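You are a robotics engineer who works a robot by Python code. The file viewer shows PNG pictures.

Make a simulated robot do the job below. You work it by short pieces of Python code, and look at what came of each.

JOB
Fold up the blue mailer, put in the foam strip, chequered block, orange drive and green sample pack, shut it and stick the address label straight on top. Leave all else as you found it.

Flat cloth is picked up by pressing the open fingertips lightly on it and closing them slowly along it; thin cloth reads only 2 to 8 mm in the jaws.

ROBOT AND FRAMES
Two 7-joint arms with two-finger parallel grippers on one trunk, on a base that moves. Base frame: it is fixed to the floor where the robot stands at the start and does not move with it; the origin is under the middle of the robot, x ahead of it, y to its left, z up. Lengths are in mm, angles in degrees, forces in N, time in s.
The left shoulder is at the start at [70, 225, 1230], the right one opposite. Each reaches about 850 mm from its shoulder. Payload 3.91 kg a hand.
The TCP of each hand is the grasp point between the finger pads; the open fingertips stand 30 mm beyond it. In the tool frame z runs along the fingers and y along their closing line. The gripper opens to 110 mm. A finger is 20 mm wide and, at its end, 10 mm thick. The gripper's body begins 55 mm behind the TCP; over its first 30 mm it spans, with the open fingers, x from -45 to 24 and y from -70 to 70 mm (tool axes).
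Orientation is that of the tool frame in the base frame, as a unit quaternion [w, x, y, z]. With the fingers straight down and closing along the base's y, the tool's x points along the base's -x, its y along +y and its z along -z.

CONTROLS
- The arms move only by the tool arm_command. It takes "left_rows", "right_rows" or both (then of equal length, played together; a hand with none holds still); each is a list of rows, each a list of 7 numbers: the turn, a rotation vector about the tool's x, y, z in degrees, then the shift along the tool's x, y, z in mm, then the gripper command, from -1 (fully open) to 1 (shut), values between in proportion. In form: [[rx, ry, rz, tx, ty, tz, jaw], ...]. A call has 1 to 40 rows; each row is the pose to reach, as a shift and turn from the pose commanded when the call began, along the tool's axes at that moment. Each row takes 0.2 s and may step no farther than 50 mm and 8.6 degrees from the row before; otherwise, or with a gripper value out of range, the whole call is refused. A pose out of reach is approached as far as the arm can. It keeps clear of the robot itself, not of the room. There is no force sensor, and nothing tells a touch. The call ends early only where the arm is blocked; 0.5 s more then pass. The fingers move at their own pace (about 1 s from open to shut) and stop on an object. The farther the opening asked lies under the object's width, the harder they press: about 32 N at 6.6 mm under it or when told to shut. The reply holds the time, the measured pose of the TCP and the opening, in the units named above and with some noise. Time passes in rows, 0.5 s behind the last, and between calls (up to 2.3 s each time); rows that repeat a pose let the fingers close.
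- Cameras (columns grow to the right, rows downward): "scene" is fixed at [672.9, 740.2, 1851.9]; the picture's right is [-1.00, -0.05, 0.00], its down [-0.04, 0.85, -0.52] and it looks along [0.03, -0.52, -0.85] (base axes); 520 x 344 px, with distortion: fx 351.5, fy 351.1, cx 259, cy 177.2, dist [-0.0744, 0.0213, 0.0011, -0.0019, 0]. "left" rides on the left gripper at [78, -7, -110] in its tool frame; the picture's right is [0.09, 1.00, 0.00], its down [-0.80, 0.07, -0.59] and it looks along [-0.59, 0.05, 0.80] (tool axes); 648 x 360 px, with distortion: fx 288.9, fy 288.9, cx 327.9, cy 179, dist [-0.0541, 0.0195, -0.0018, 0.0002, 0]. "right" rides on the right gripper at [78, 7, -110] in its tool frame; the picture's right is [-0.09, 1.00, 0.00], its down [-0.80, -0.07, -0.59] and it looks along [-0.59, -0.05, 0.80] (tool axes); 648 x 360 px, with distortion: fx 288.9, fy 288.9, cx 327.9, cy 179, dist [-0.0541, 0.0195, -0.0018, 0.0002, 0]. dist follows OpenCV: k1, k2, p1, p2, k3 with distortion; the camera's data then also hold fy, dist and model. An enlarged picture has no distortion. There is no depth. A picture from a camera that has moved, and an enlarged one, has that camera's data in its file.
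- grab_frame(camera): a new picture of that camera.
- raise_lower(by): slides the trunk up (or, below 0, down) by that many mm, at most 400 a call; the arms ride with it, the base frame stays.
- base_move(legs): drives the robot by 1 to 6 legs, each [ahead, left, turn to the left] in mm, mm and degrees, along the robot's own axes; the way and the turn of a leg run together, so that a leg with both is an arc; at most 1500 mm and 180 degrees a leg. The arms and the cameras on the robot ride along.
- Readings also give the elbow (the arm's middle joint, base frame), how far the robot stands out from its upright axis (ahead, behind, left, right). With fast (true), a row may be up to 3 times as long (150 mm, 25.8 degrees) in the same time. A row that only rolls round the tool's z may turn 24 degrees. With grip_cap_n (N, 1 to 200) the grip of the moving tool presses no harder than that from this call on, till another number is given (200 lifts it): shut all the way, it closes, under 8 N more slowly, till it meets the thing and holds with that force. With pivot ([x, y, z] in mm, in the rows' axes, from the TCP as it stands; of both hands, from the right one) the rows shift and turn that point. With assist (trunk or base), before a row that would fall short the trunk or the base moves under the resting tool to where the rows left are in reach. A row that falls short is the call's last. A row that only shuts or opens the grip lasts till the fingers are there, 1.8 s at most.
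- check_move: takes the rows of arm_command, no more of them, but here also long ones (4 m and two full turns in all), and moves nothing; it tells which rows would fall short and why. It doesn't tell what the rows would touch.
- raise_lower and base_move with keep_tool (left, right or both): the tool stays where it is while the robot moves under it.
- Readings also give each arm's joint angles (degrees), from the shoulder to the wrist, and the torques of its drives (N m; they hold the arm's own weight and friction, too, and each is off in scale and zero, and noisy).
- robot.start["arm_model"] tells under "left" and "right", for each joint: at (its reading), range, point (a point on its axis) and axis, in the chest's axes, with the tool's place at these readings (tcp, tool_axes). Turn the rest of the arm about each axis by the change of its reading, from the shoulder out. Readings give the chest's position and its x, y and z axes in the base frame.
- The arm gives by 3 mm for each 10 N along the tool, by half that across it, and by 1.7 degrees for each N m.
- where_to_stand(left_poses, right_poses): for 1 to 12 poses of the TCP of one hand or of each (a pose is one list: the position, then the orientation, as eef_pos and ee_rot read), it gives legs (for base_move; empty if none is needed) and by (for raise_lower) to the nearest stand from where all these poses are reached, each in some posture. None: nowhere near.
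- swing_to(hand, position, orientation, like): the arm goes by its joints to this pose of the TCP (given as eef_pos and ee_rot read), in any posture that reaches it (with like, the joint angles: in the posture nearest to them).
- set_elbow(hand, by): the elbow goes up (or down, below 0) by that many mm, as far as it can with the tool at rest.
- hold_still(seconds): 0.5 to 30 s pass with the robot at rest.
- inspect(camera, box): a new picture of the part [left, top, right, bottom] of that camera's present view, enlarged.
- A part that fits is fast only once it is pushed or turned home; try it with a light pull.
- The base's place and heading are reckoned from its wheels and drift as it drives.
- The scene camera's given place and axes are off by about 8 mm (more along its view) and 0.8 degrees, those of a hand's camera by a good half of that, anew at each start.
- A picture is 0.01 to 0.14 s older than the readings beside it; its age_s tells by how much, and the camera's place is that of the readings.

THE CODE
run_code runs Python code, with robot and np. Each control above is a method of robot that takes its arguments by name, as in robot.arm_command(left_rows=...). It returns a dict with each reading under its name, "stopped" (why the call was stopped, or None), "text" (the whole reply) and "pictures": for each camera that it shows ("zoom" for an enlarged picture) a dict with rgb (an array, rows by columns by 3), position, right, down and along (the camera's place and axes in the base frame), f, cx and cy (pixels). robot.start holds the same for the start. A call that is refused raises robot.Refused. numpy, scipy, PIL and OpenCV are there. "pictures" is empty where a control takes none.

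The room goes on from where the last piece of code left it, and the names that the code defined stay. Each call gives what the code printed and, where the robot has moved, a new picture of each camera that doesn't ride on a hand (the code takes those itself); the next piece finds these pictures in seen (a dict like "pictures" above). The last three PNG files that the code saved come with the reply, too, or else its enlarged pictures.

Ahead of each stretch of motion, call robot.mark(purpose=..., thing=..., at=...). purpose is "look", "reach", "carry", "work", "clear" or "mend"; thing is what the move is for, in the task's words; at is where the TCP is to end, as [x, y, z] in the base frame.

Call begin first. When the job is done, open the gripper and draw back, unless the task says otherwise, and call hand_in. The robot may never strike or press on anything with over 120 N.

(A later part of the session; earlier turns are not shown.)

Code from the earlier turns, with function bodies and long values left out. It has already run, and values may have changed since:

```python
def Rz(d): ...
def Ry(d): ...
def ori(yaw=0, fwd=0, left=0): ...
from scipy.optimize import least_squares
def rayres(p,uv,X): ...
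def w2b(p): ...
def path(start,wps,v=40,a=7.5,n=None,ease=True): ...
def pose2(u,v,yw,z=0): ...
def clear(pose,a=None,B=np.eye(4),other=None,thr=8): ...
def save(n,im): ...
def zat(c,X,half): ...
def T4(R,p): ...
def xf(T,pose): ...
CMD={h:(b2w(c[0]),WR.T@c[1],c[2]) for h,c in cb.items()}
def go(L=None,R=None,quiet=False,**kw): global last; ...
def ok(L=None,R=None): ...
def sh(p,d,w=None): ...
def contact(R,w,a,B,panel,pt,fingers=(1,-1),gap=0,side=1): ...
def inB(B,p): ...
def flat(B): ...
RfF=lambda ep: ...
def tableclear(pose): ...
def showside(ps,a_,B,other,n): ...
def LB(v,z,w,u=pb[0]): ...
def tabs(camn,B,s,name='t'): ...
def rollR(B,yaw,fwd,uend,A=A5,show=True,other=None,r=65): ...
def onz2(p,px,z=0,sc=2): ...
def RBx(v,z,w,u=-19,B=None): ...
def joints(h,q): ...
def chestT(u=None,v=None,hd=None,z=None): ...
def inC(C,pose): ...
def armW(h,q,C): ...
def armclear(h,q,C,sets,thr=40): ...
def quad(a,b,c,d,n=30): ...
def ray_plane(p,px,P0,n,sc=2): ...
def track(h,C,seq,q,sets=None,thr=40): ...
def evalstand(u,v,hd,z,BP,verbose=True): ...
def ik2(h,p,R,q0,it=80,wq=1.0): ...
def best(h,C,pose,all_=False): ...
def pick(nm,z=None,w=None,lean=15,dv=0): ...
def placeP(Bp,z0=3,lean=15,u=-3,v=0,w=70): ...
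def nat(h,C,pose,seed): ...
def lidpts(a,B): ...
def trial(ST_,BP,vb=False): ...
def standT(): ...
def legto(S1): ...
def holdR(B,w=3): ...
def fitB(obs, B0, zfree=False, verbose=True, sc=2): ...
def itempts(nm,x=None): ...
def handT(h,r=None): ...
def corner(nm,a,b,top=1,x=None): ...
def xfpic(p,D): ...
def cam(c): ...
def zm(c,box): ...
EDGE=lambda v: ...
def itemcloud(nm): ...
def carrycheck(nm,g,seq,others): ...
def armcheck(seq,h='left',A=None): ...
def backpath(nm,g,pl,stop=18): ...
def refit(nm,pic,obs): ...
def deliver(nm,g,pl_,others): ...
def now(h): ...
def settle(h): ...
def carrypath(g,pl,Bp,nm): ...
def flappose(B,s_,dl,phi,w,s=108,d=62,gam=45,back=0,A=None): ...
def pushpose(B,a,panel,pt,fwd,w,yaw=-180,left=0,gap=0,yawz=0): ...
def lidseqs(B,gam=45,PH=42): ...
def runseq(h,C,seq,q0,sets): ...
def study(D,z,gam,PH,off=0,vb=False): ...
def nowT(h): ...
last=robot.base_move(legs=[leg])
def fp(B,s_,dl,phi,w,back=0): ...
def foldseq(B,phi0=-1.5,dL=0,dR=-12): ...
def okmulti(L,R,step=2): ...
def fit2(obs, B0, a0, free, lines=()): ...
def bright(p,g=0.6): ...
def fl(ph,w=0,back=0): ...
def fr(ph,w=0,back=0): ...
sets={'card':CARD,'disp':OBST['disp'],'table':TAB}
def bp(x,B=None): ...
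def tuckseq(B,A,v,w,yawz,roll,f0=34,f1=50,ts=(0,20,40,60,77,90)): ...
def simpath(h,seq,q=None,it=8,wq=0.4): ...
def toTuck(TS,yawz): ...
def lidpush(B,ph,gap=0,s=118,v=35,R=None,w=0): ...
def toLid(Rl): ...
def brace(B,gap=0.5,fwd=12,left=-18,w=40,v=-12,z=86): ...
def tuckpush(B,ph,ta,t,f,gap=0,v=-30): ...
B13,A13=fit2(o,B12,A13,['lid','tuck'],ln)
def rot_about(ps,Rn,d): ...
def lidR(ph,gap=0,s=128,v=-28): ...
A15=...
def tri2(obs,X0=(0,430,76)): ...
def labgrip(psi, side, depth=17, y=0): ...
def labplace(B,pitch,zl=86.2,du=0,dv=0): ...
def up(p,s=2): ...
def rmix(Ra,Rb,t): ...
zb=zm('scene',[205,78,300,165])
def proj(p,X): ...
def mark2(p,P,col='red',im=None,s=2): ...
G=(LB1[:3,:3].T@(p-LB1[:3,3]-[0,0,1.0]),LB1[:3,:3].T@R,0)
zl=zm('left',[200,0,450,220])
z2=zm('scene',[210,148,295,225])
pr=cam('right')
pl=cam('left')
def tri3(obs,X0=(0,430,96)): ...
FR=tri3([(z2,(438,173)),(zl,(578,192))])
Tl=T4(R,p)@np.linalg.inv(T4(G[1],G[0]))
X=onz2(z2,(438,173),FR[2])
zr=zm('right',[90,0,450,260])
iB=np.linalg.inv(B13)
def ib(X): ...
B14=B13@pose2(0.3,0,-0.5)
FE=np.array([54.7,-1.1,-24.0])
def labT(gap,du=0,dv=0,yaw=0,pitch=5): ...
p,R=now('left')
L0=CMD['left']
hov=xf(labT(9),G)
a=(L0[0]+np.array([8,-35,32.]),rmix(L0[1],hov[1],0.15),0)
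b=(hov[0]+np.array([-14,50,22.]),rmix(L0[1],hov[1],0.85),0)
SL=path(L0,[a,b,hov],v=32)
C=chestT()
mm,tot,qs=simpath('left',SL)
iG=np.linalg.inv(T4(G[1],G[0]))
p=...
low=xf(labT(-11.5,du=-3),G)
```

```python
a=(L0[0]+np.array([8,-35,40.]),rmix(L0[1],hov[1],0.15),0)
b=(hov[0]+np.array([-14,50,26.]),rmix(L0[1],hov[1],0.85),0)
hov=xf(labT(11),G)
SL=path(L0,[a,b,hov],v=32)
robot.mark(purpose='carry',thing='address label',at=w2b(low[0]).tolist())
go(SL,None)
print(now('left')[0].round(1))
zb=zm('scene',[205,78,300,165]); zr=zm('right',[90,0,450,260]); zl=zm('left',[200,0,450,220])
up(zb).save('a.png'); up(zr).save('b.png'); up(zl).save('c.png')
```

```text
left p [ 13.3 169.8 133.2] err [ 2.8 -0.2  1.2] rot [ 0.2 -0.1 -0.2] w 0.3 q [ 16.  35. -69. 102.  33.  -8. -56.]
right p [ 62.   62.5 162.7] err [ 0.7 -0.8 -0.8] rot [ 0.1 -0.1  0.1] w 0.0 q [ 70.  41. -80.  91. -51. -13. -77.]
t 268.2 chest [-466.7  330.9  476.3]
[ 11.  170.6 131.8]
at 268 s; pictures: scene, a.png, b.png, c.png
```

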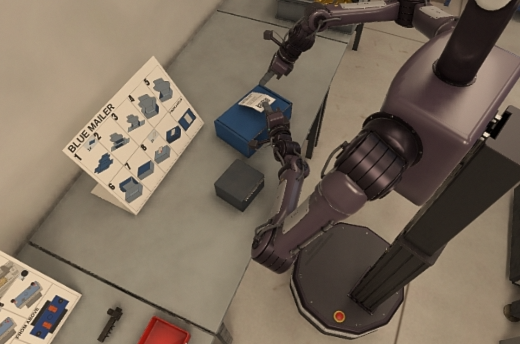

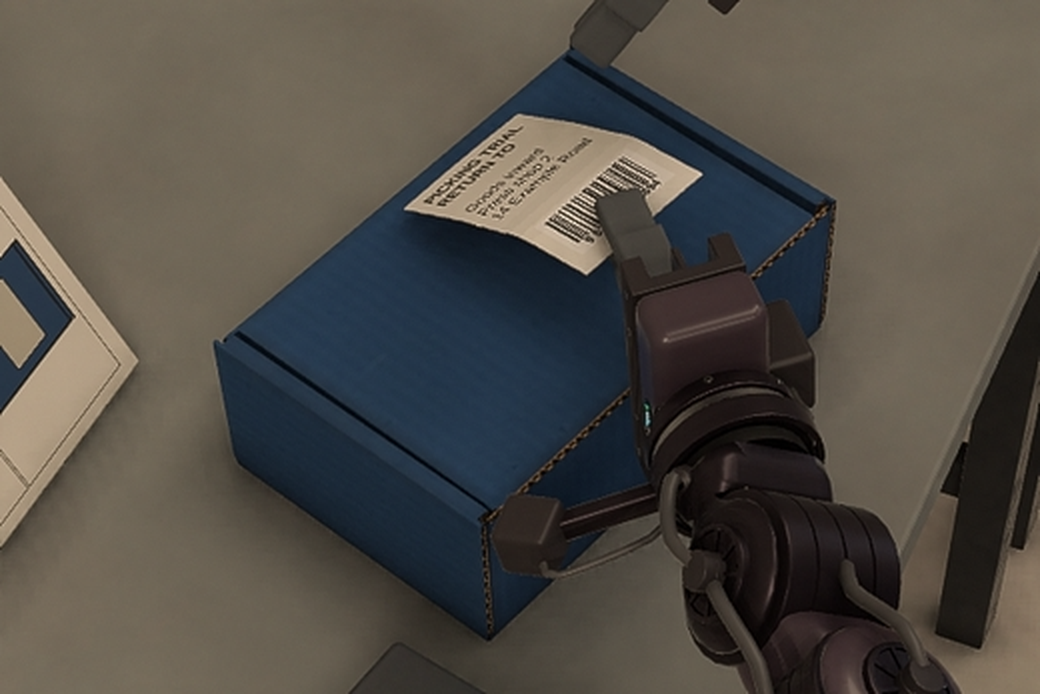

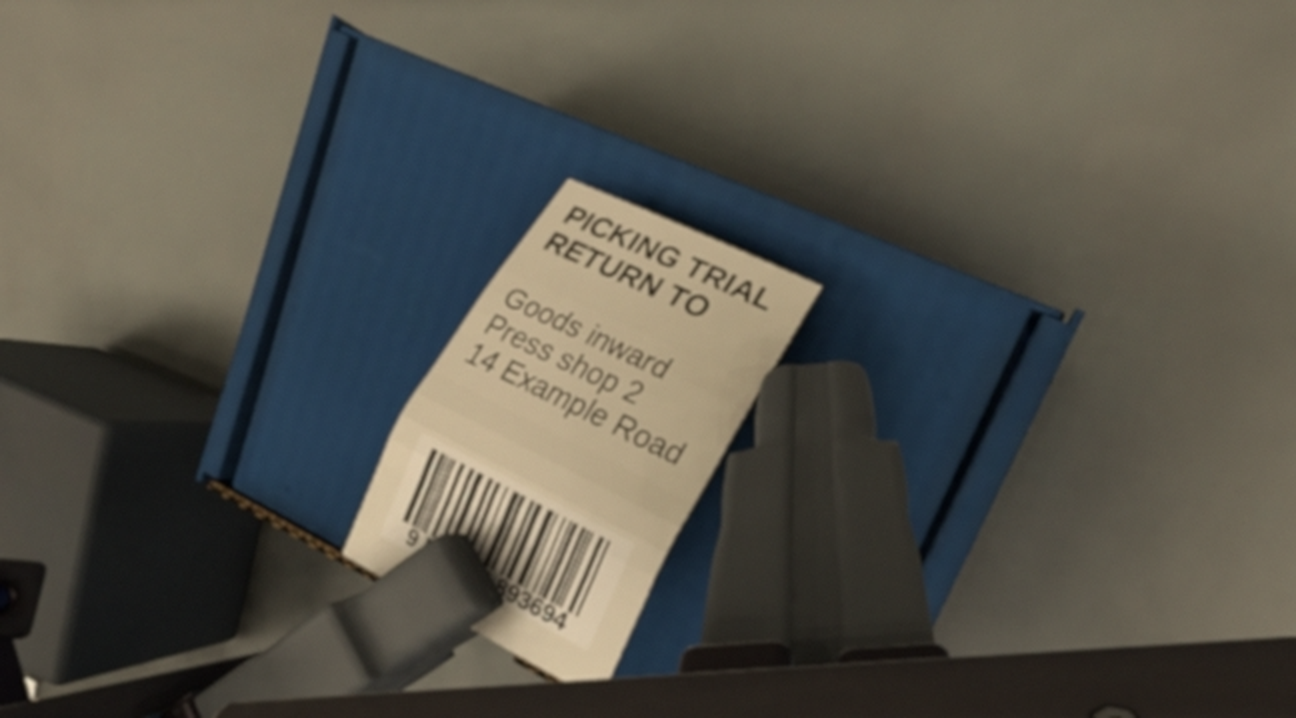

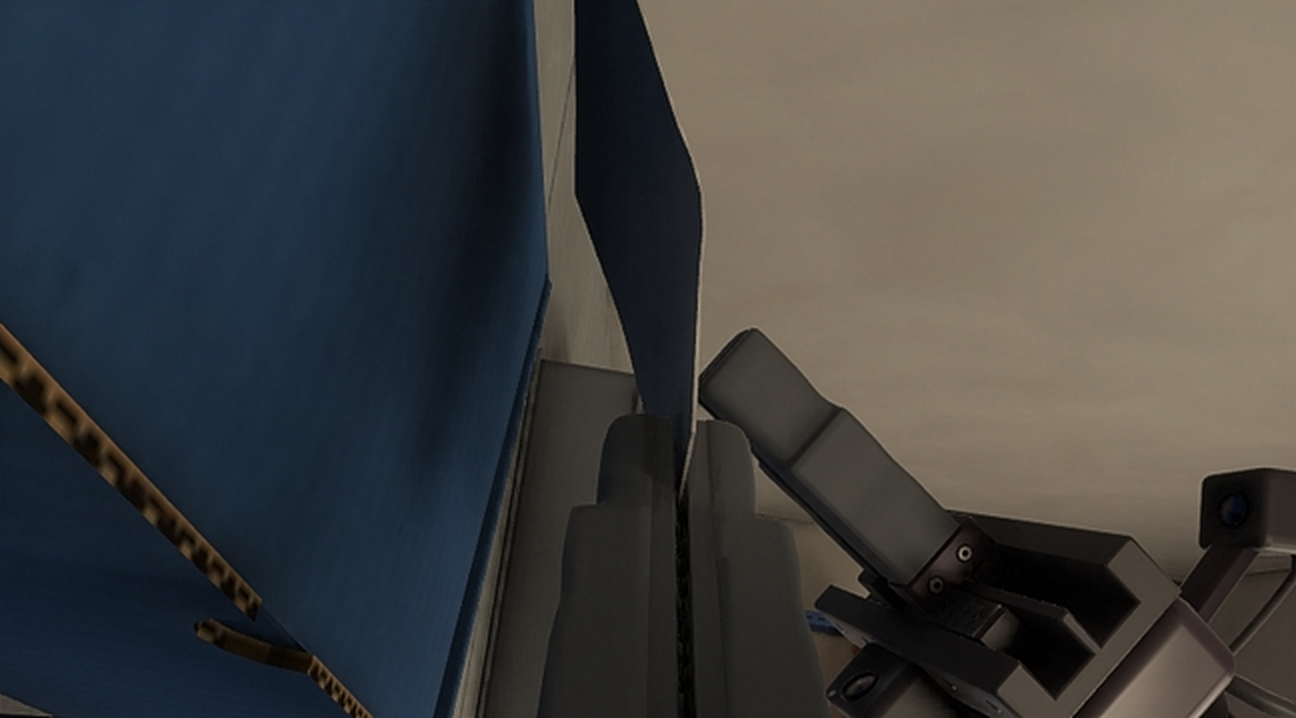

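```python
iB=np.linalg.inv(B14)
for nm,a_,b_ in(('FL',(404,209),(569,178)),('FR',(519,114),(824,286)),('NL',(586,274),(342,551))): print(nm,ib(tri3([(zb,a_),(zr,b_)],X0=(60,150,100))))
print('FR w left',ib(tri3([(zb,(519,114)),(zl,(576,192))],X0=(60,150,100))))
for nm,uv,z in(('FL',(569,178),97.5),('FR',(824,286),97.5),('NL',(342,551),131)): print('right',nm,ib(onz2(zr,uv,z)))
for nm,uv,z in(('FL',(404,209),97.5),('FR',(519,114),97.5),('NL',(586,274),131),('NR',(702,173),131)): print('scene',nm,ib(onz2(zb,uv,z)))
for nm,uv in(('BL',(334,14)),('FL',(196,480)),('BR',(1084,311))): print('right box',nm,ib(onz2(zr,uv,86.3)))
for nm,uv in(('BL',(216,341)),('FL',(481,521)),('FR',(835,200)),('BR',(570,48))): print('scene box',nm,ib(onz2(zb,uv,86.3)))
# right pressing poses
Rr=CMD['right'][1]
print(inB(B14,CMD['right'][0]))
for u in (45,19,0,-19,-42):
    c=contact(Rr,0,A15,B14,'lid',(160+78-u,-20))
    tipc=c[0]+Rr@np.array([0,0,30]); lowest=min([c[0]+Rr@np.array([x,y,30]) for x in(-10,10) for y in (-10,10)],key=lambda X:X[2])
    print(u,ib(c[0]),'tip',ib(tipc),'low',ib(lowest),{k:v for k,v in clear(c,A15,B14,low,25).items() if 'other' in k})
```

```text
[129.5 153.6  97.1] [1.4 1.4]
FL [58.2 17.2 97.1]
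[106.   80.6  96.3] [1.6 1.6]
FR [ 58.1 -59.6  96.3]
[ 27.8 186.9 131.1] [1.4 1.4]
NL [-48.8  17.8 131.1]
[105.8  81.6  96.5] [1.7 1.7]
FR w left [ 57.6 -58.7  96.5]
right FL [59.4 17.8 97.5]
right FR [ 59.4 -59.   97.5]
right NL [-47.9  18.8 131. ]
scene FL [56.3 17.2 97.5]
scene FR [ 55.7 -59.2  97.5]
scene NL [-49.9  16.9 131. ]
scene NR [-50.6 -58.9 131. ]
right box BL [ 77.8 119.2  86.3]
right box FL [-78.  119.2  86.3]
right box BR [  78.9 -118.7   86.3]
scene box BL [ 74.2 119.5  86.3]
scene box FL [-78.6 117.7  86.3]
scene box FR [ -80.1 -118.9   86.3]
scene box BR [  73.3 -114.8   86.3]
[ 21. -90. 164.]
45 [ 33.2 -31.  116.7] tip [ 45.2 -18.8  92. ] low [ 42.1 -30.5  84.7] {'fin+1/other': 59.1, 'tip-1/other': 55.4, 'fin-1/other': 47.8, 'rail/other': 42.7, 'body/other': 51.2, 'aux/other': 41.9}
19 [  7.2 -31.  116.2] tip [ 19.2 -18.8  91.5] low [ 16.1 -30.5  84.2] {'tip+1/other': 39.7, 'fin+1/other': 37.1, 'tip-1/other': 31.2, 'fin-1/other': 25.0, 'rail/other': 35.9, 'body/other': 46.1, 'aux/other': 46.8}
0 [-11.8 -31.  116.7] tip [  0.2 -18.8  92. ] low [ -2.9 -30.5  84.7] {'tip+1/other': 23.5, 'fin+1/other': 21.1, 'tip-1/other': 15.7, 'fin-1/other': 9.0, 'rail/other': 35.6, 'body/other': 40.3, 'aux/other': 50.1, 'wrist/other': 60.3}
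-19 [-30.8 -31.  117.2] tip [-18.8 -18.8  92.5] low [-21.9 -30.5  85.2] {'tip+1/other': 7.5, 'fin+1/other': 7.6, 'tip-1/other': 1.3, 'fin-1/other': -2.4, 'rail/other': 25.8, 'body/other': 29.1, 'aux/other': 55.9, 'wrist/other': 58.3}
-42 [-53.8 -31.  116.2] tip [-41.8 -18.8  91.5] low [-44.9 -30.5  84.2] {'tip+1/other': -4.3, 'fin+1/other': 1.9, 'tip-1/other': -2.7, 'fin-1/other': -0.9, 'rail/other': 14.9, 'body/other': 22.9, 'aux/other': 47.1, 'wrist/other': 58.1}
at 268 s; pictures: none, as the robot has not moved
```

```python
for h in('left','right'):
    p,R=now(h); CMD[h]=(p,R,0)
L0=CMD['left']; R0=CMD['right']
Bz=B14[:3,:3]
dB=lambda u,v,z: Bz@np.array([u,v,z],float)
touch=sh(L0,dB(-1.7,0.6,-10.5)); low=sh(L0,dB(-4.7,0.6,-22))
for yw,tl in((45,28),(55,28),(60,22),(45,20)):
    Rr=Bz@Rz(yw)@ori(-180,tl)
    def dab(u,v=-20,d=0):
        c=contact(Rr,0,A15,B14,'lid',(160+78-u,v))
        e=c[0]+Rr@np.array([0,0,30]); e=e+Rr[:,0]*(-7 if Rr[2,0]>0 else 7)
        off=np.array([u,v,0])-(iB@np.r_[e,1])[:3]; off[2]=-d
        return (c[0]+Bz@off,Rr,0)
    c=dab(42); seq=path(R0,[sh(c,[0,0,25]),c,dab(0),dab(-42)],v=30)
    print(yw,tl,ib(c[0]),min(simpath('right',seq)[0]),{k:v for k,v in clear(c,A15,B14,low,25).items() if 'other' in k})
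```

```text
45 28 [ 36.4 -25.6 116.8] 28 {'tip-1/other': 59.3, 'fin-1/other': 51.0, 'rail/other': 37.6, 'body/other': 48.5, 'aux/other': 50.6}
55 28 [ 37.5 -26.5 116.8] 29 {'tip-1/other': 61.0, 'fin-1/other': 54.1, 'rail/other': 38.0, 'body/other': 50.6, 'aux/other': 61.1}
60 22 [ 39.6 -24.1 117. ] 24 {'tip-1/other': 62.5, 'fin-1/other': 56.5, 'rail/other': 43.8, 'body/other': 56.8}
45 20 [ 39.4 -22.6 117.4] 21 {'tip-1/other': 60.9, 'fin-1/other': 54.2, 'rail/other': 44.6, 'body/other': 56.9, 'aux/other': 56.7}
at 268 s; pictures: none, as the robot has not moved
```

```python
Rr=Bz@Rz(50)@ori(-180,25)
SL=path(L0,[touch,low],v=7)
c=dab(42)
SR=path(R0,[sh(c,dB(-3,-8,32)),sh(c,[0,0,7])],v=20)+[sh(c,[0,0,2]),sh(c,[0,0,-1]),sh(c,[0,0,-2])]
print(len(SL),len(SR),[ib(p[0]) for p in SR])
robot.mark(purpose='work',thing='address label',at=w2b(SR[-1][0]).tolist())
go(SL,SR)
print(ib(now('left')[0]),ib(CMD['left'][0]),ib(now('right')[0]),ib(CMD['right'][0]))
zb=zm('scene',[205,78,300,165]); pr=cam('right'); zl=zm('left',[200,0,450,220])
up(zb).save('a.png'); up(pr).save('b.png'); up(zl).save('c.png')
```

```text
5 9 [array([ 23.6, -81.4, 163.1]), array([ 27.6, -62. , 160.9]), array([ 31.4, -45.4, 156.3]), array([ 34.6, -33.8, 149.8]), array([ 37.2, -26.4, 132.8]), array([ 37.9, -24.9, 124. ]), array([ 37.9, -24.9, 119. ]), array([ 37.9, -24.9, 116. ]), array([ 37.9, -24.9, 115. ])]
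left p [  7.7 172.9 109.2] err [ 1.   0.3 -0.6] rot [-0.   0.1  0.1] w 0.3 q [ 15.  34. -69.  98.  34.  -4. -56.]
right p [ 98.5 121.7 118.2] err [1.2 1.9 3.2] rot [0.1 0.2 0.1] w 0.0 q [ 76.  21. -89.  70. -56.  -9. -97.]
t 270.2 chest [-465.9  330.5  477.1]
[-65.5  -3.1 108.6] [-64.6  -2.3 109.8] [ 38.5 -22.6 118.8] [ 37.9 -24.9 115. ]
at 270 s; pictures: scene, a.png, b.png, c.png
```

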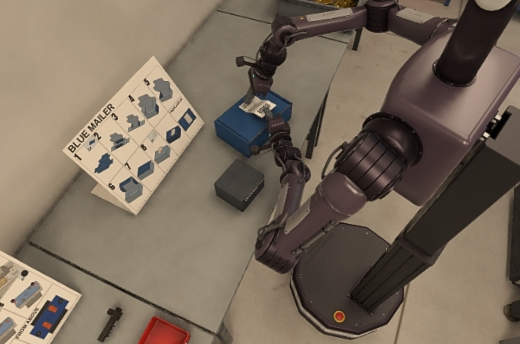

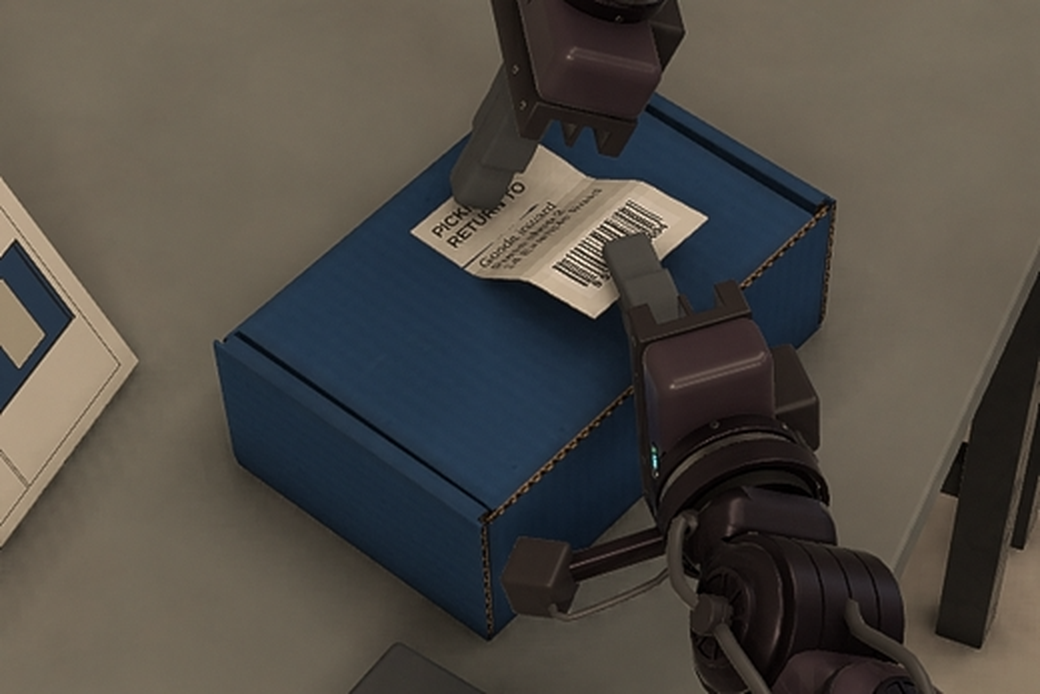

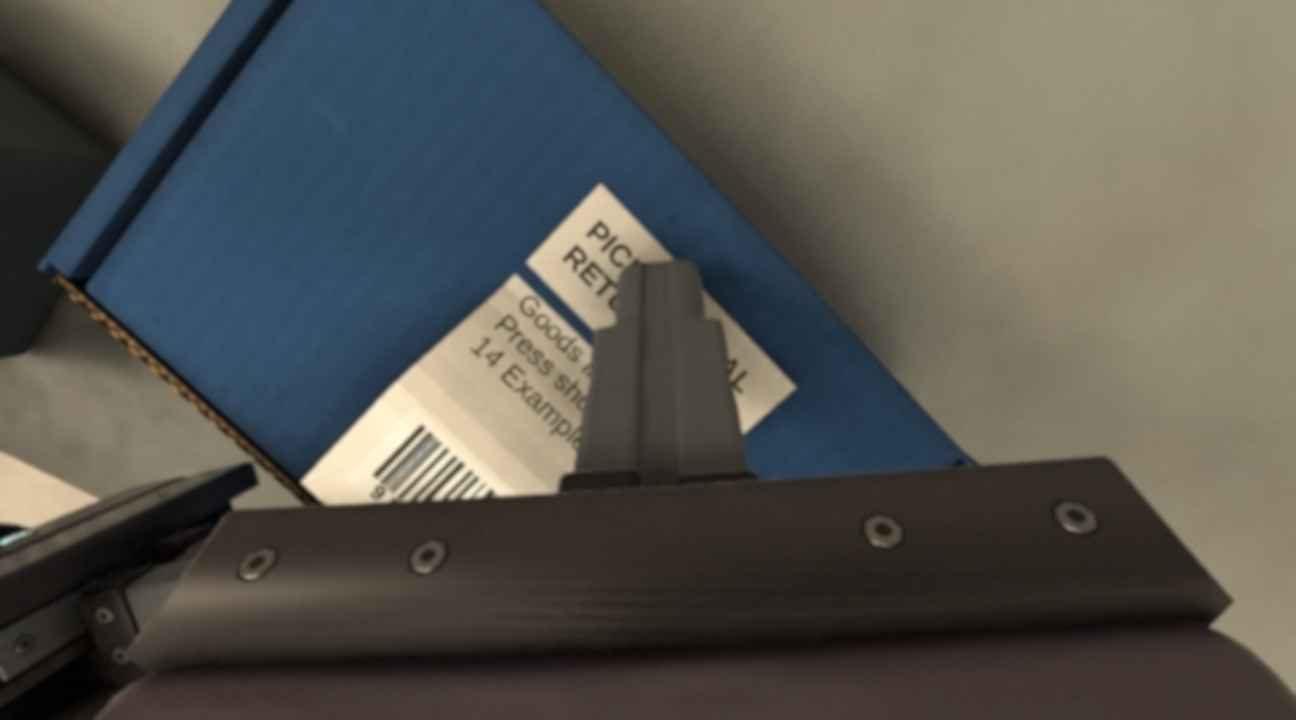

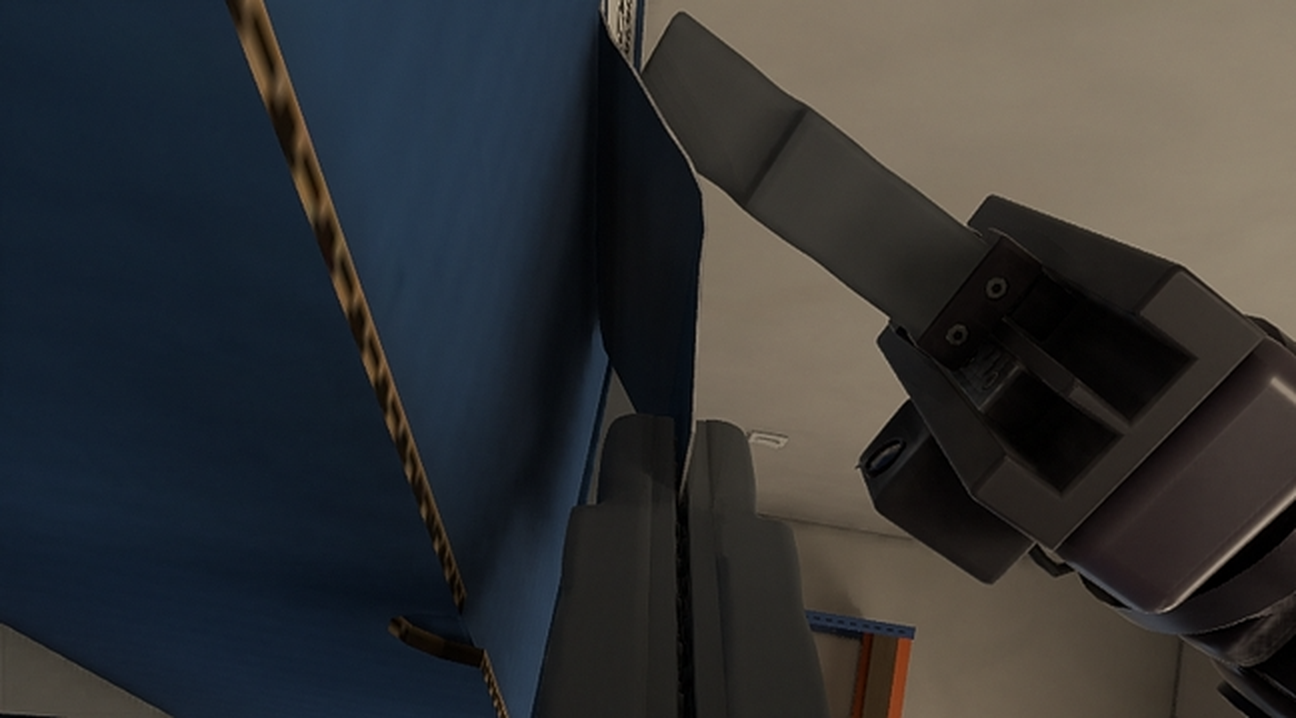

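```python
L0=CMD['left']; ax=L0[1][:,2]
o1=(L0[0]+[0,0,1.0],L0[1],10); o2=(L0[0]+[0,0,2.5],L0[1],10)
SL=[o1,o2,o2]+path(o2,[(o2[0]-ax*38+[0,0,-1.5],L0[1],10),(o2[0]-ax*75+[0,0,6],L0[1],24)],v=18)
for p in SL: print(ib(p[0]),p[2],clear(p,A15,B14,CMD['right'],14))
mm,tot,qs=simpath('left',SL); print(mm,armclear('left',qs[-1],chestT(),sets))
```

```text
[-64.6  -2.3 110.8] 10 {'tip-1/front': 12.8, 'fin-1/front': 5.8, 'tip-1/lid': 7.3, 'fin-1/lid': 4.5, 'tip-1/tuck': 11.0, 'fin-1/tuck': 5.4, 'tip+1/other': 32.3}
[-64.6  -2.3 112.3] 10 {'fin-1/front': 7.3, 'tip-1/lid': 8.8, 'fin-1/lid': 5.9, 'tip-1/tuck': 12.4, 'fin-1/tuck': 6.9, 'tip+1/other': 30.8}
[-64.6  -2.3 112.3] 10 {'fin-1/front': 7.3, 'tip-1/lid': 8.8, 'fin-1/lid': 5.9, 'tip-1/tuck': 12.4, 'fin-1/tuck': 6.9, 'tip+1/other': 30.8}
[-71.7   2.1 112.4] 10.0 {'tip-1/front': 11.8, 'fin-1/front': 6.7, 'tip-1/lid': 8.8, 'fin-1/lid': 5.9, 'tip-1/tuck': 11.4, 'fin-1/tuck': 6.4, 'tip+1/other': 33.0}
[-84.6  10.3 112.9] 10.0 {'tip-1/front': 11.1, 'fin-1/front': 6.5, 'tip-1/lid': 9.4, 'fin-1/lid': 8.1, 'tip-1/tuck': 10.7, 'fin-1/tuck': 8.1}
[-97.6  18.3 113.7] 10.386341828013663 {'tip-1/front': 10.6, 'tip-1/lid': 10.0, 'tip-1/tuck': 10.3}
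[-110.3   26.3  116.5] 16.021790588121405 {'tip-1/front': 10.7, 'tip-1/lid': 12.6, 'tip-1/tuck': 12.5}
[-122.5   34.   121.4] 21.538136339340774 {}
[-127.9   37.4  124. ] 24.0 {}
[45, 45, 45, 43, 41, 39, 36, 34, 32] {}
at 270 s; pictures: none, as the robot has not moved
```

```python
robot.mark(purpose='clear',thing='address label',at=w2b(SL[-1][0]).tolist())
go(SL,None)
print(ib(now('left')[0]),ib(CMD['left'][0]),ib(now('right')[0]),ib(CMD['right'][0]))
zb=zm('scene',[215,85,290,150]); pr=cam('right'); zl=zm('left',[200,0,450,220])
up(zb).save('a.png'); up(pr).save('b.png'); up(zl).save('c.png')
```

```text
left p [-40.4 230.5 124.6] err [1.2 0.8 0.6] rot [0.2 0.3 0. ] w 23.6 q [  9.  45. -72. 111.  40.  -4. -58.]
right p [ 98.8 121.7 118.1] err [1.4 1.9 3.1] rot [-0.   0.1  0.1] w 0.0 q [ 76.  20. -89.  70. -56.  -9. -97.]
t 273.1 chest [-467.5  331.3  476.8]
[-128.5   38.2  123.1] [-127.9   37.4  124. ] [ 38.7 -22.6 118.7] [ 37.9 -24.9 115. ]
at 273 s; pictures: scene, a.png, b.png, c.png
```

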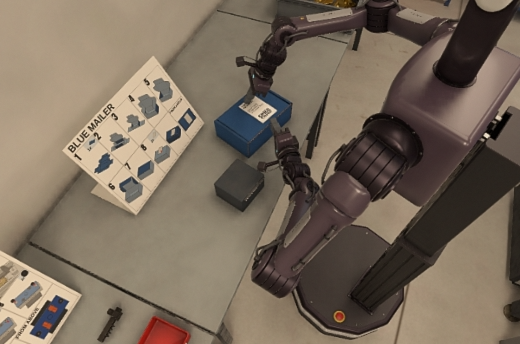

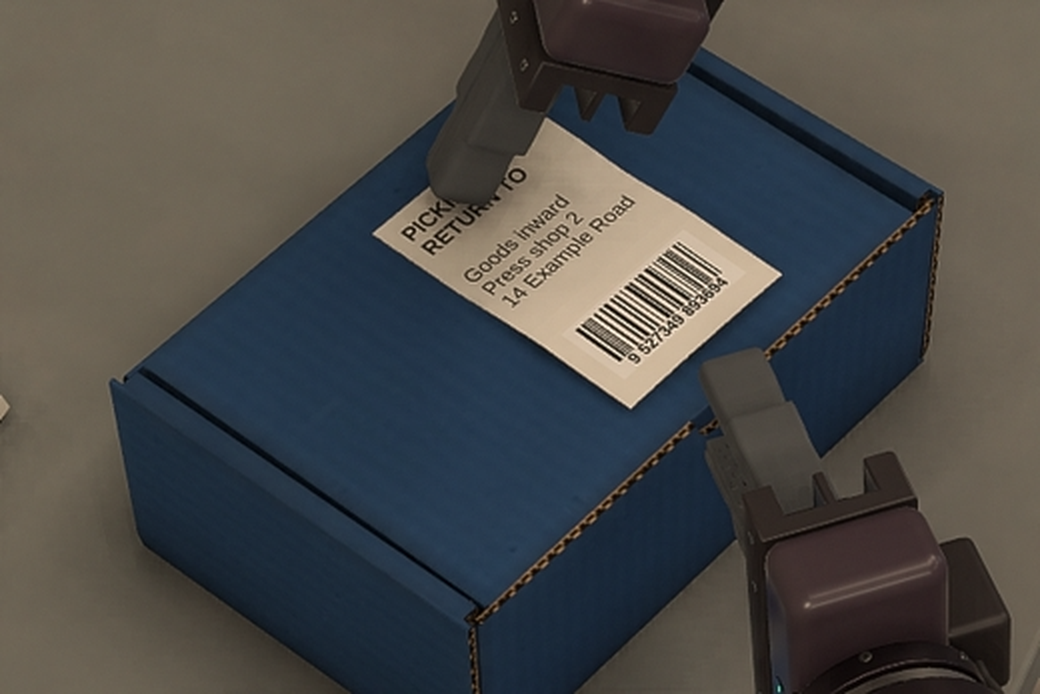

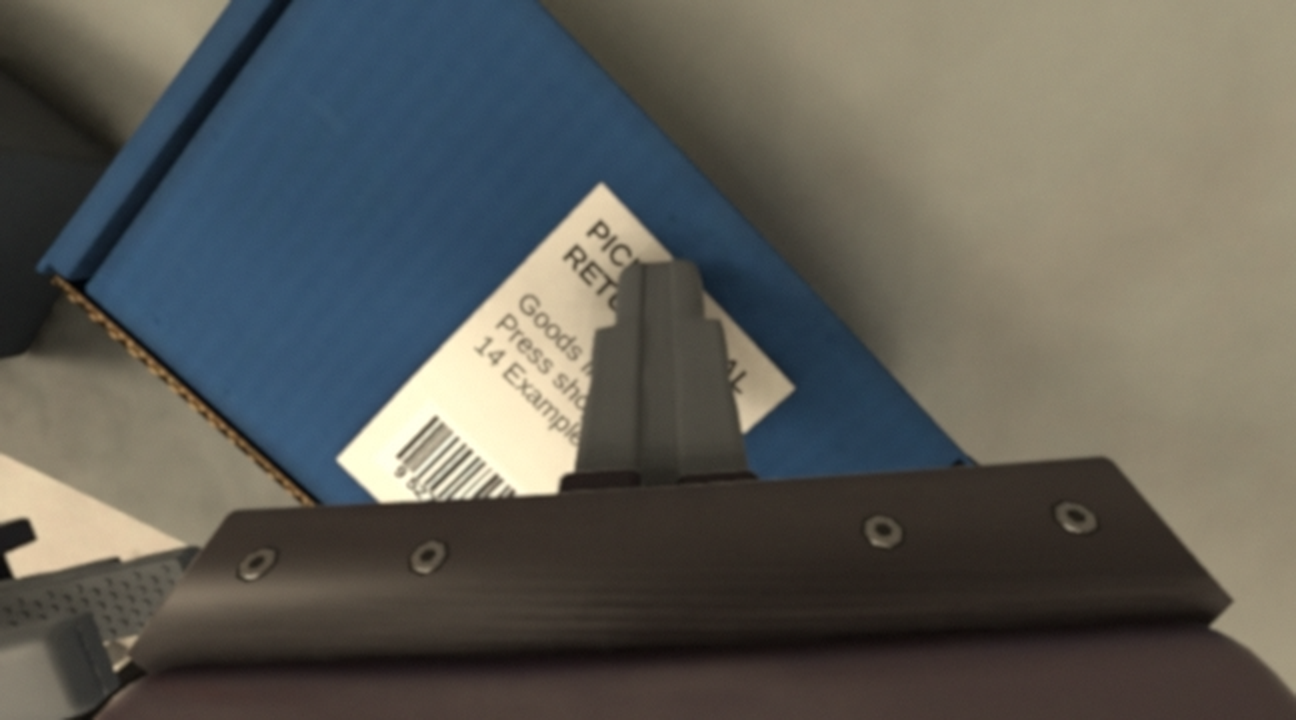

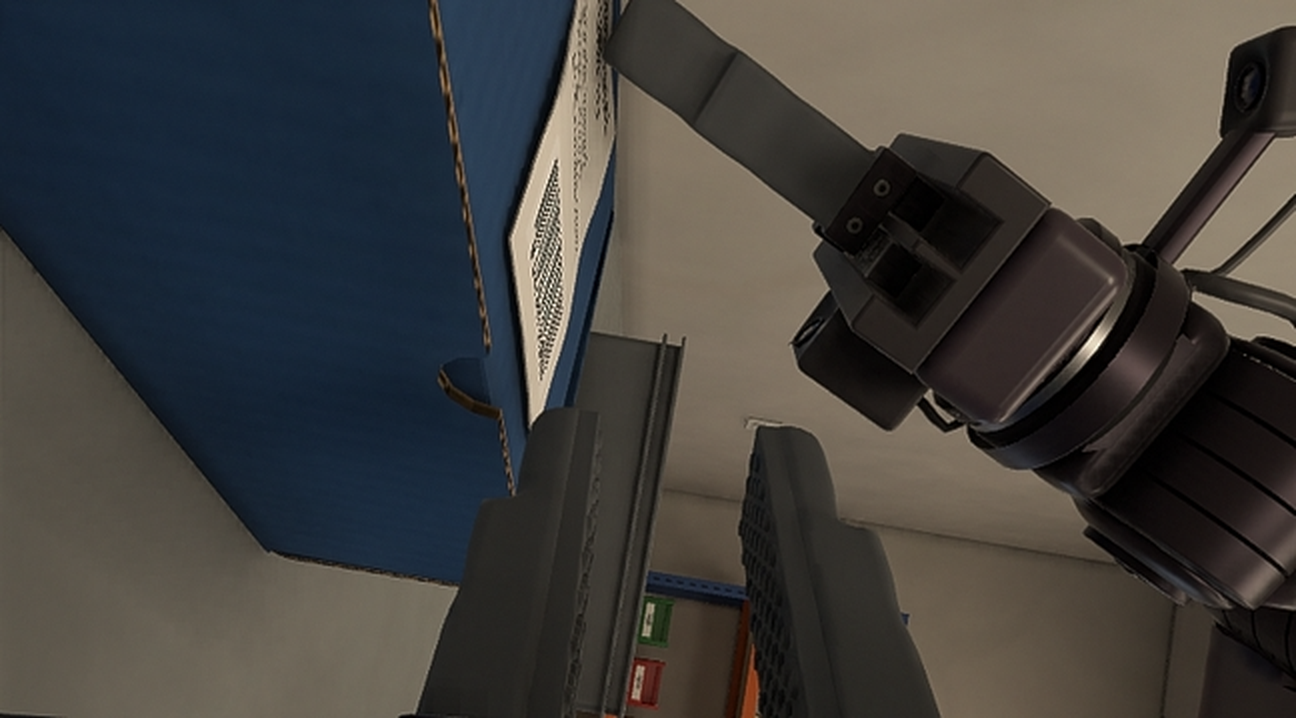

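```python
z3=zm('left',[270,0,350,60]); z4=zm('left',[250,20,360,140])
up(z3).save('a.png'); up(z4).save('b.png')
print(last['right_joint torques'], last['right_joint angles'])
pR,RR=now('right')
edge=[pR+RR@np.array([x,y,30]) for x in(-10,10) for y in(-10,10)]
print([ib(e) for e in edge])
z5=zat('scene',(B14@np.array([42,-20,86,1]))[:3],14); up(z5).save('c.png')
```

```text
[16.26, -0.21, 6.56, 0.38, 0.78, -0.12, 0.04] [75.7, 20.5, -89.4, 70.2, -55.8, -8.9, -97.3]
[array([ 33.3, -13.5,  87.3]), array([ 48.7, -26.3,  87.3]), array([44.9,  0.4, 95.7]), array([ 60.3, -12.4,  95.7])]
Traceback (most recent call last):
  File "code179", line 7, in <module>
    z5=zat('scene',(B14@np.array([42,-20,86,1]))[:3],14); up(z5).save('c.png')
IndexError: invalid index to scalar variable.
at 273 s; pictures: a.png, b.png
```

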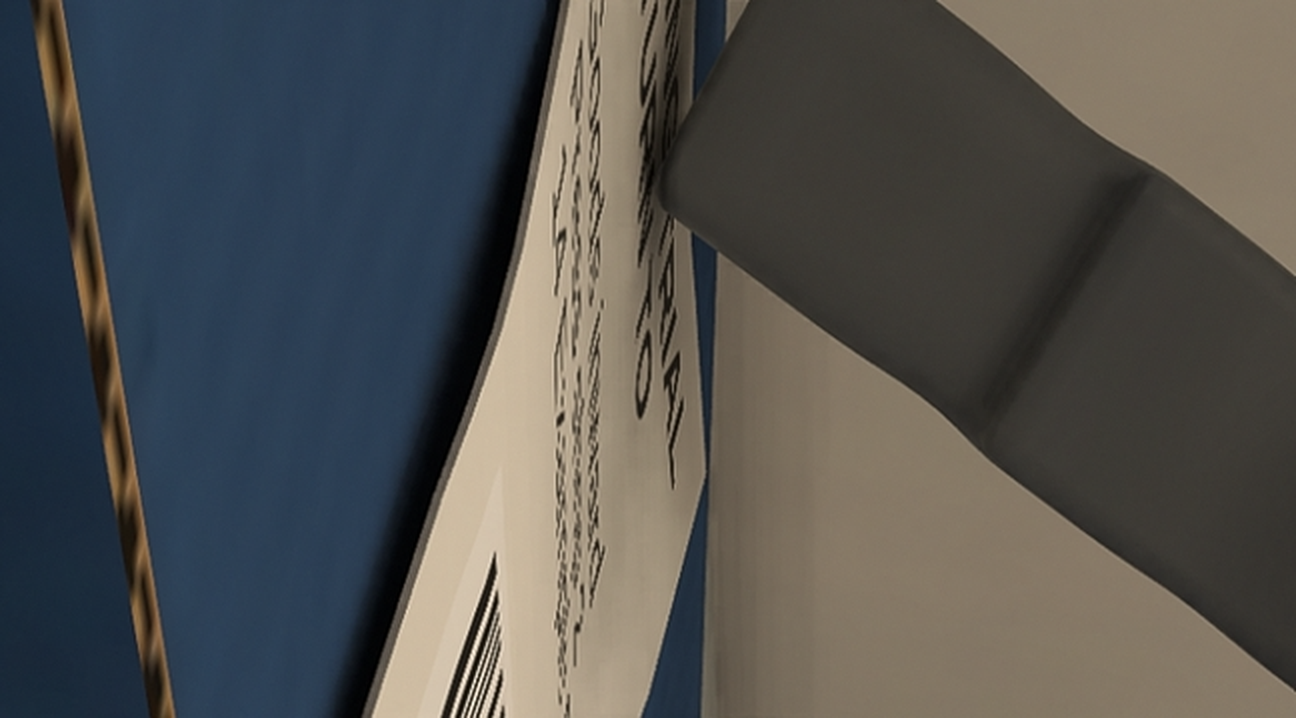

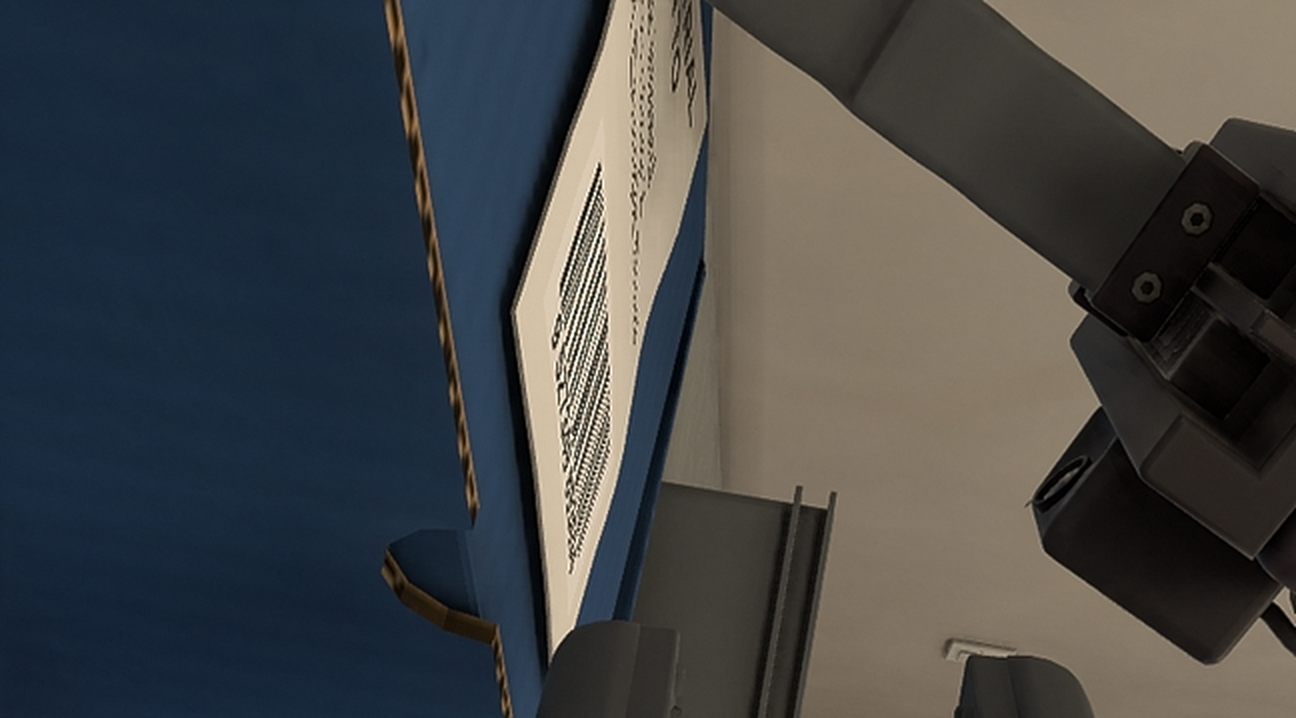

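```python
R0=CMD['right']
def hop(R0,du,dz=0):
    e=sh(R0,dB(du,0,dz))
    return [sh(R0,[0,0,7]),sh(R0,dB(du*0.25,0,14)),sh(R0,dB(du*0.8,0,14)),sh(e,[0,0,9]),sh(e,[0,0,3]),e]
SR=hop(R0,-43)
for p in (SR[-1],sh(SR[-1],dB(-38,0,0))): print(ib(p[0]),{k:v for k,v in clear(p,A15,B14,CMD['left'],25).items() if 'other' in k})
robot.mark(purpose='work',thing='address label',at=w2b(SR[-1][0]).tolist())
go(None,SR)
pR,RR=now('right'); print(ib(pR),ib(CMD['right'][0]),ib(pR+RR@np.array([-10,0,30])))
print(last['right_joint torques'])
z4=zm('left',[230,0,370,140]); zb=zm('scene',[215,85,290,150]); pr=cam('right')
up(z4).save('a.png'); up(zb).save('b.png'); up(pr).save('c.png')
```

```text
[ -5.1 -24.9 115. ] {'rail/other': 45.6, 'body/other': 54.6}
[-43.1 -24.9 115. ] {'fin-1/other': 57.5, 'rail/other': 27.9, 'body/other': 42.6}
left p [-40.1 230.6 124.8] err [1.5 0.9 0.8] rot [0.2 0.3 0. ] w 23.6 q [  9.  45. -72. 111.  40.  -4. -58.]
right p [ 56.1 135.3 117.8] err [-0.4  2.3  2.8] rot [-0.1 -0.1  0.2] w 0.0 q [ 74.  26. -89.  83. -56. -14. -92.]
t 274.6 chest [-466.9  331.1  476.9]
[ -4.8 -21.4 116.6] [ -5.1 -24.9 115. ] [ -2.4 -18.7  85.1]
[14.99, -0.42, 6.98, 1.32, 0.55, 0.17, 0.01]
at 275 s; pictures: scene, a.png, b.png, c.png
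```

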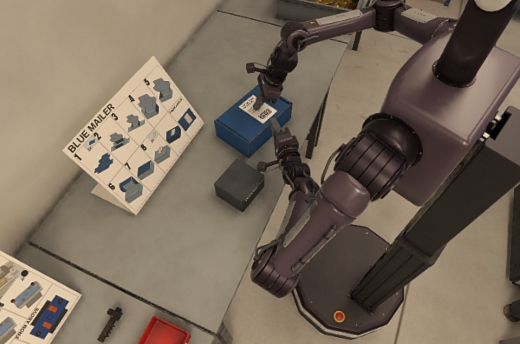

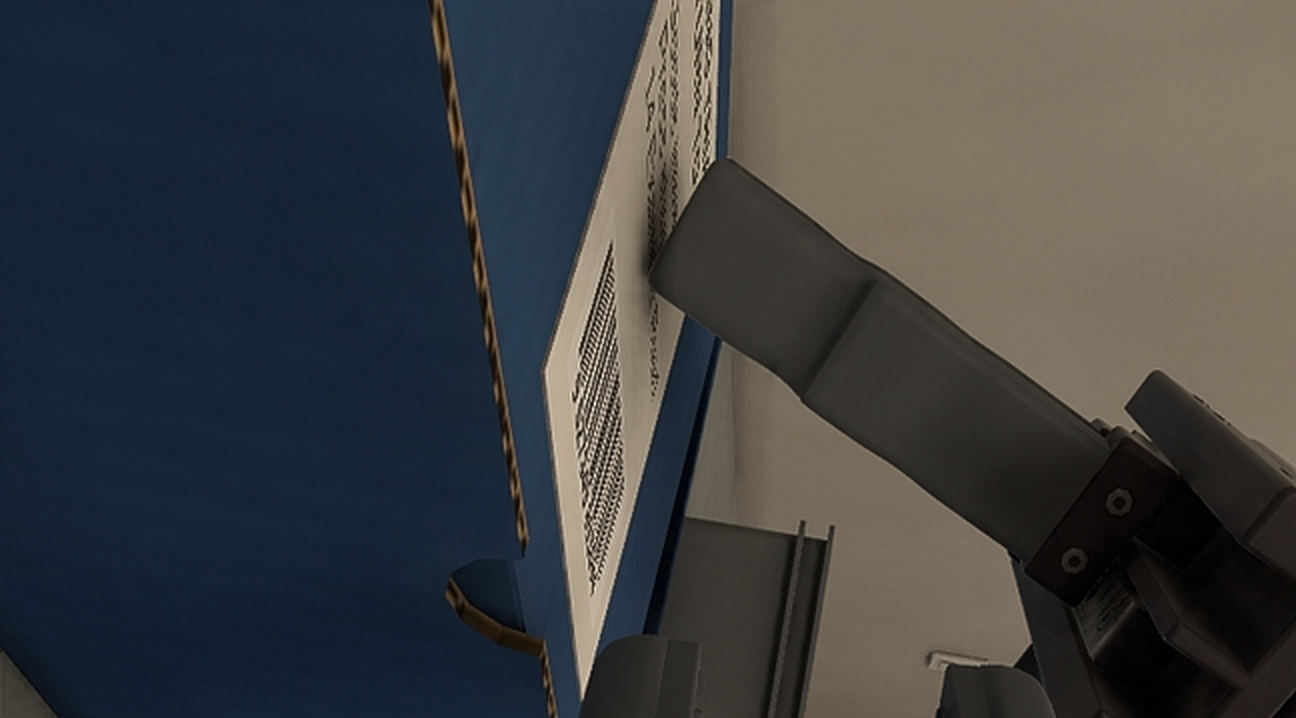

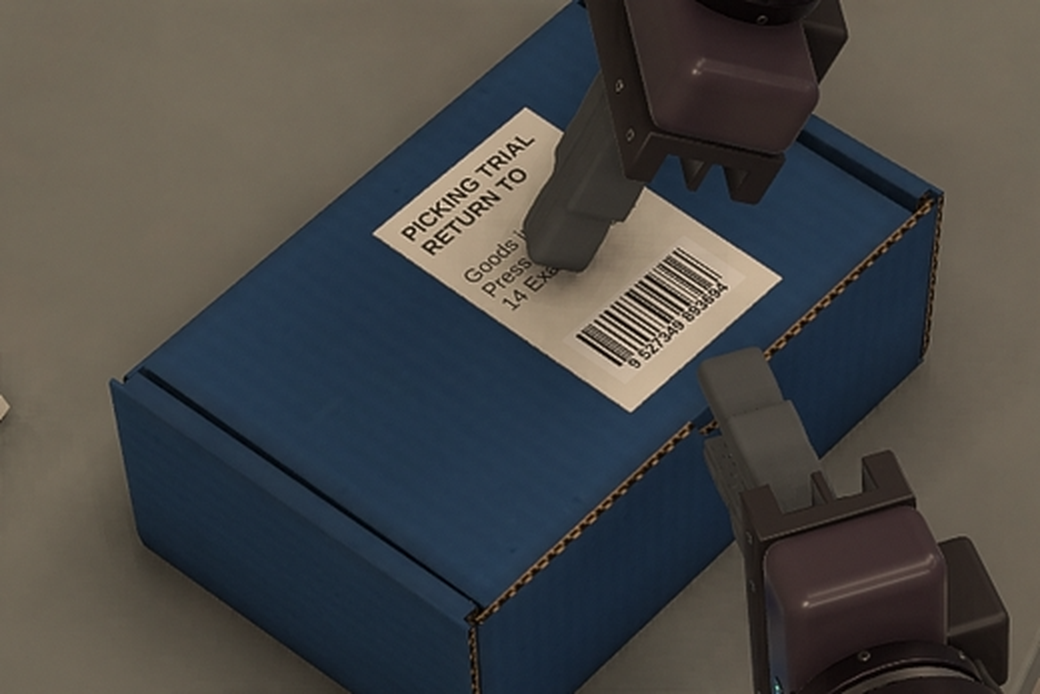

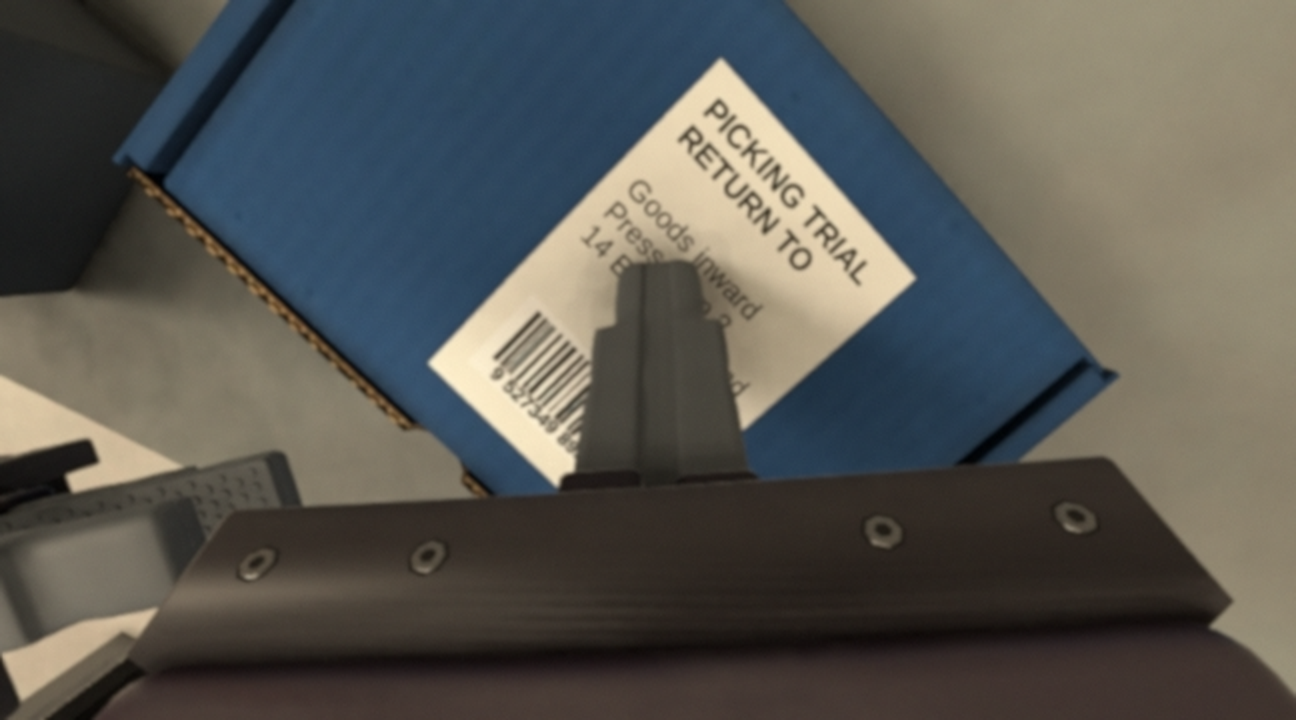

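```python
R0=CMD['right']
SR=hop(R0,-37,-1.0)
robot.mark(purpose='work',thing='address label',at=w2b(SR[-1][0]).tolist())
go(None,SR)
pR,RR=now('right'); print(ib(pR),ib(CMD['right'][0]),ib(pR+RR@np.array([-10,0,30])))
print(last['right_joint torques'])
z4=zm('left',[230,0,370,140]); zb=zm('scene',[215,85,290,150]); pr=cam('right')
up(z4).save('a.png'); up(zb).save('b.png'); up(pr).save('c.png')
```

```text
left p [-40.2 230.6 124.7] err [1.4 0.8 0.7] rot [0.2 0.3 0. ] w 23.6 q [  9.  45. -72. 111.  40.  -4. -58.]
right p [ 23.2 146.2 115.6] err [2.  2.  1.6] rot [-0.   0.1  0.2] w 0.0 q [ 72.  30. -89.  92. -56. -18. -88.]
t 276.1 chest [-467.1  331.2  476.9]
[-41.5 -23.7 116.2] [-42.1 -24.9 114. ] [-39.2 -21.   84.8]
[14.59, 0.11, 7.43, 1.09, 0.72, 0.02, -0.03]
at 276 s; pictures: scene, a.png, b.png, c.png
```

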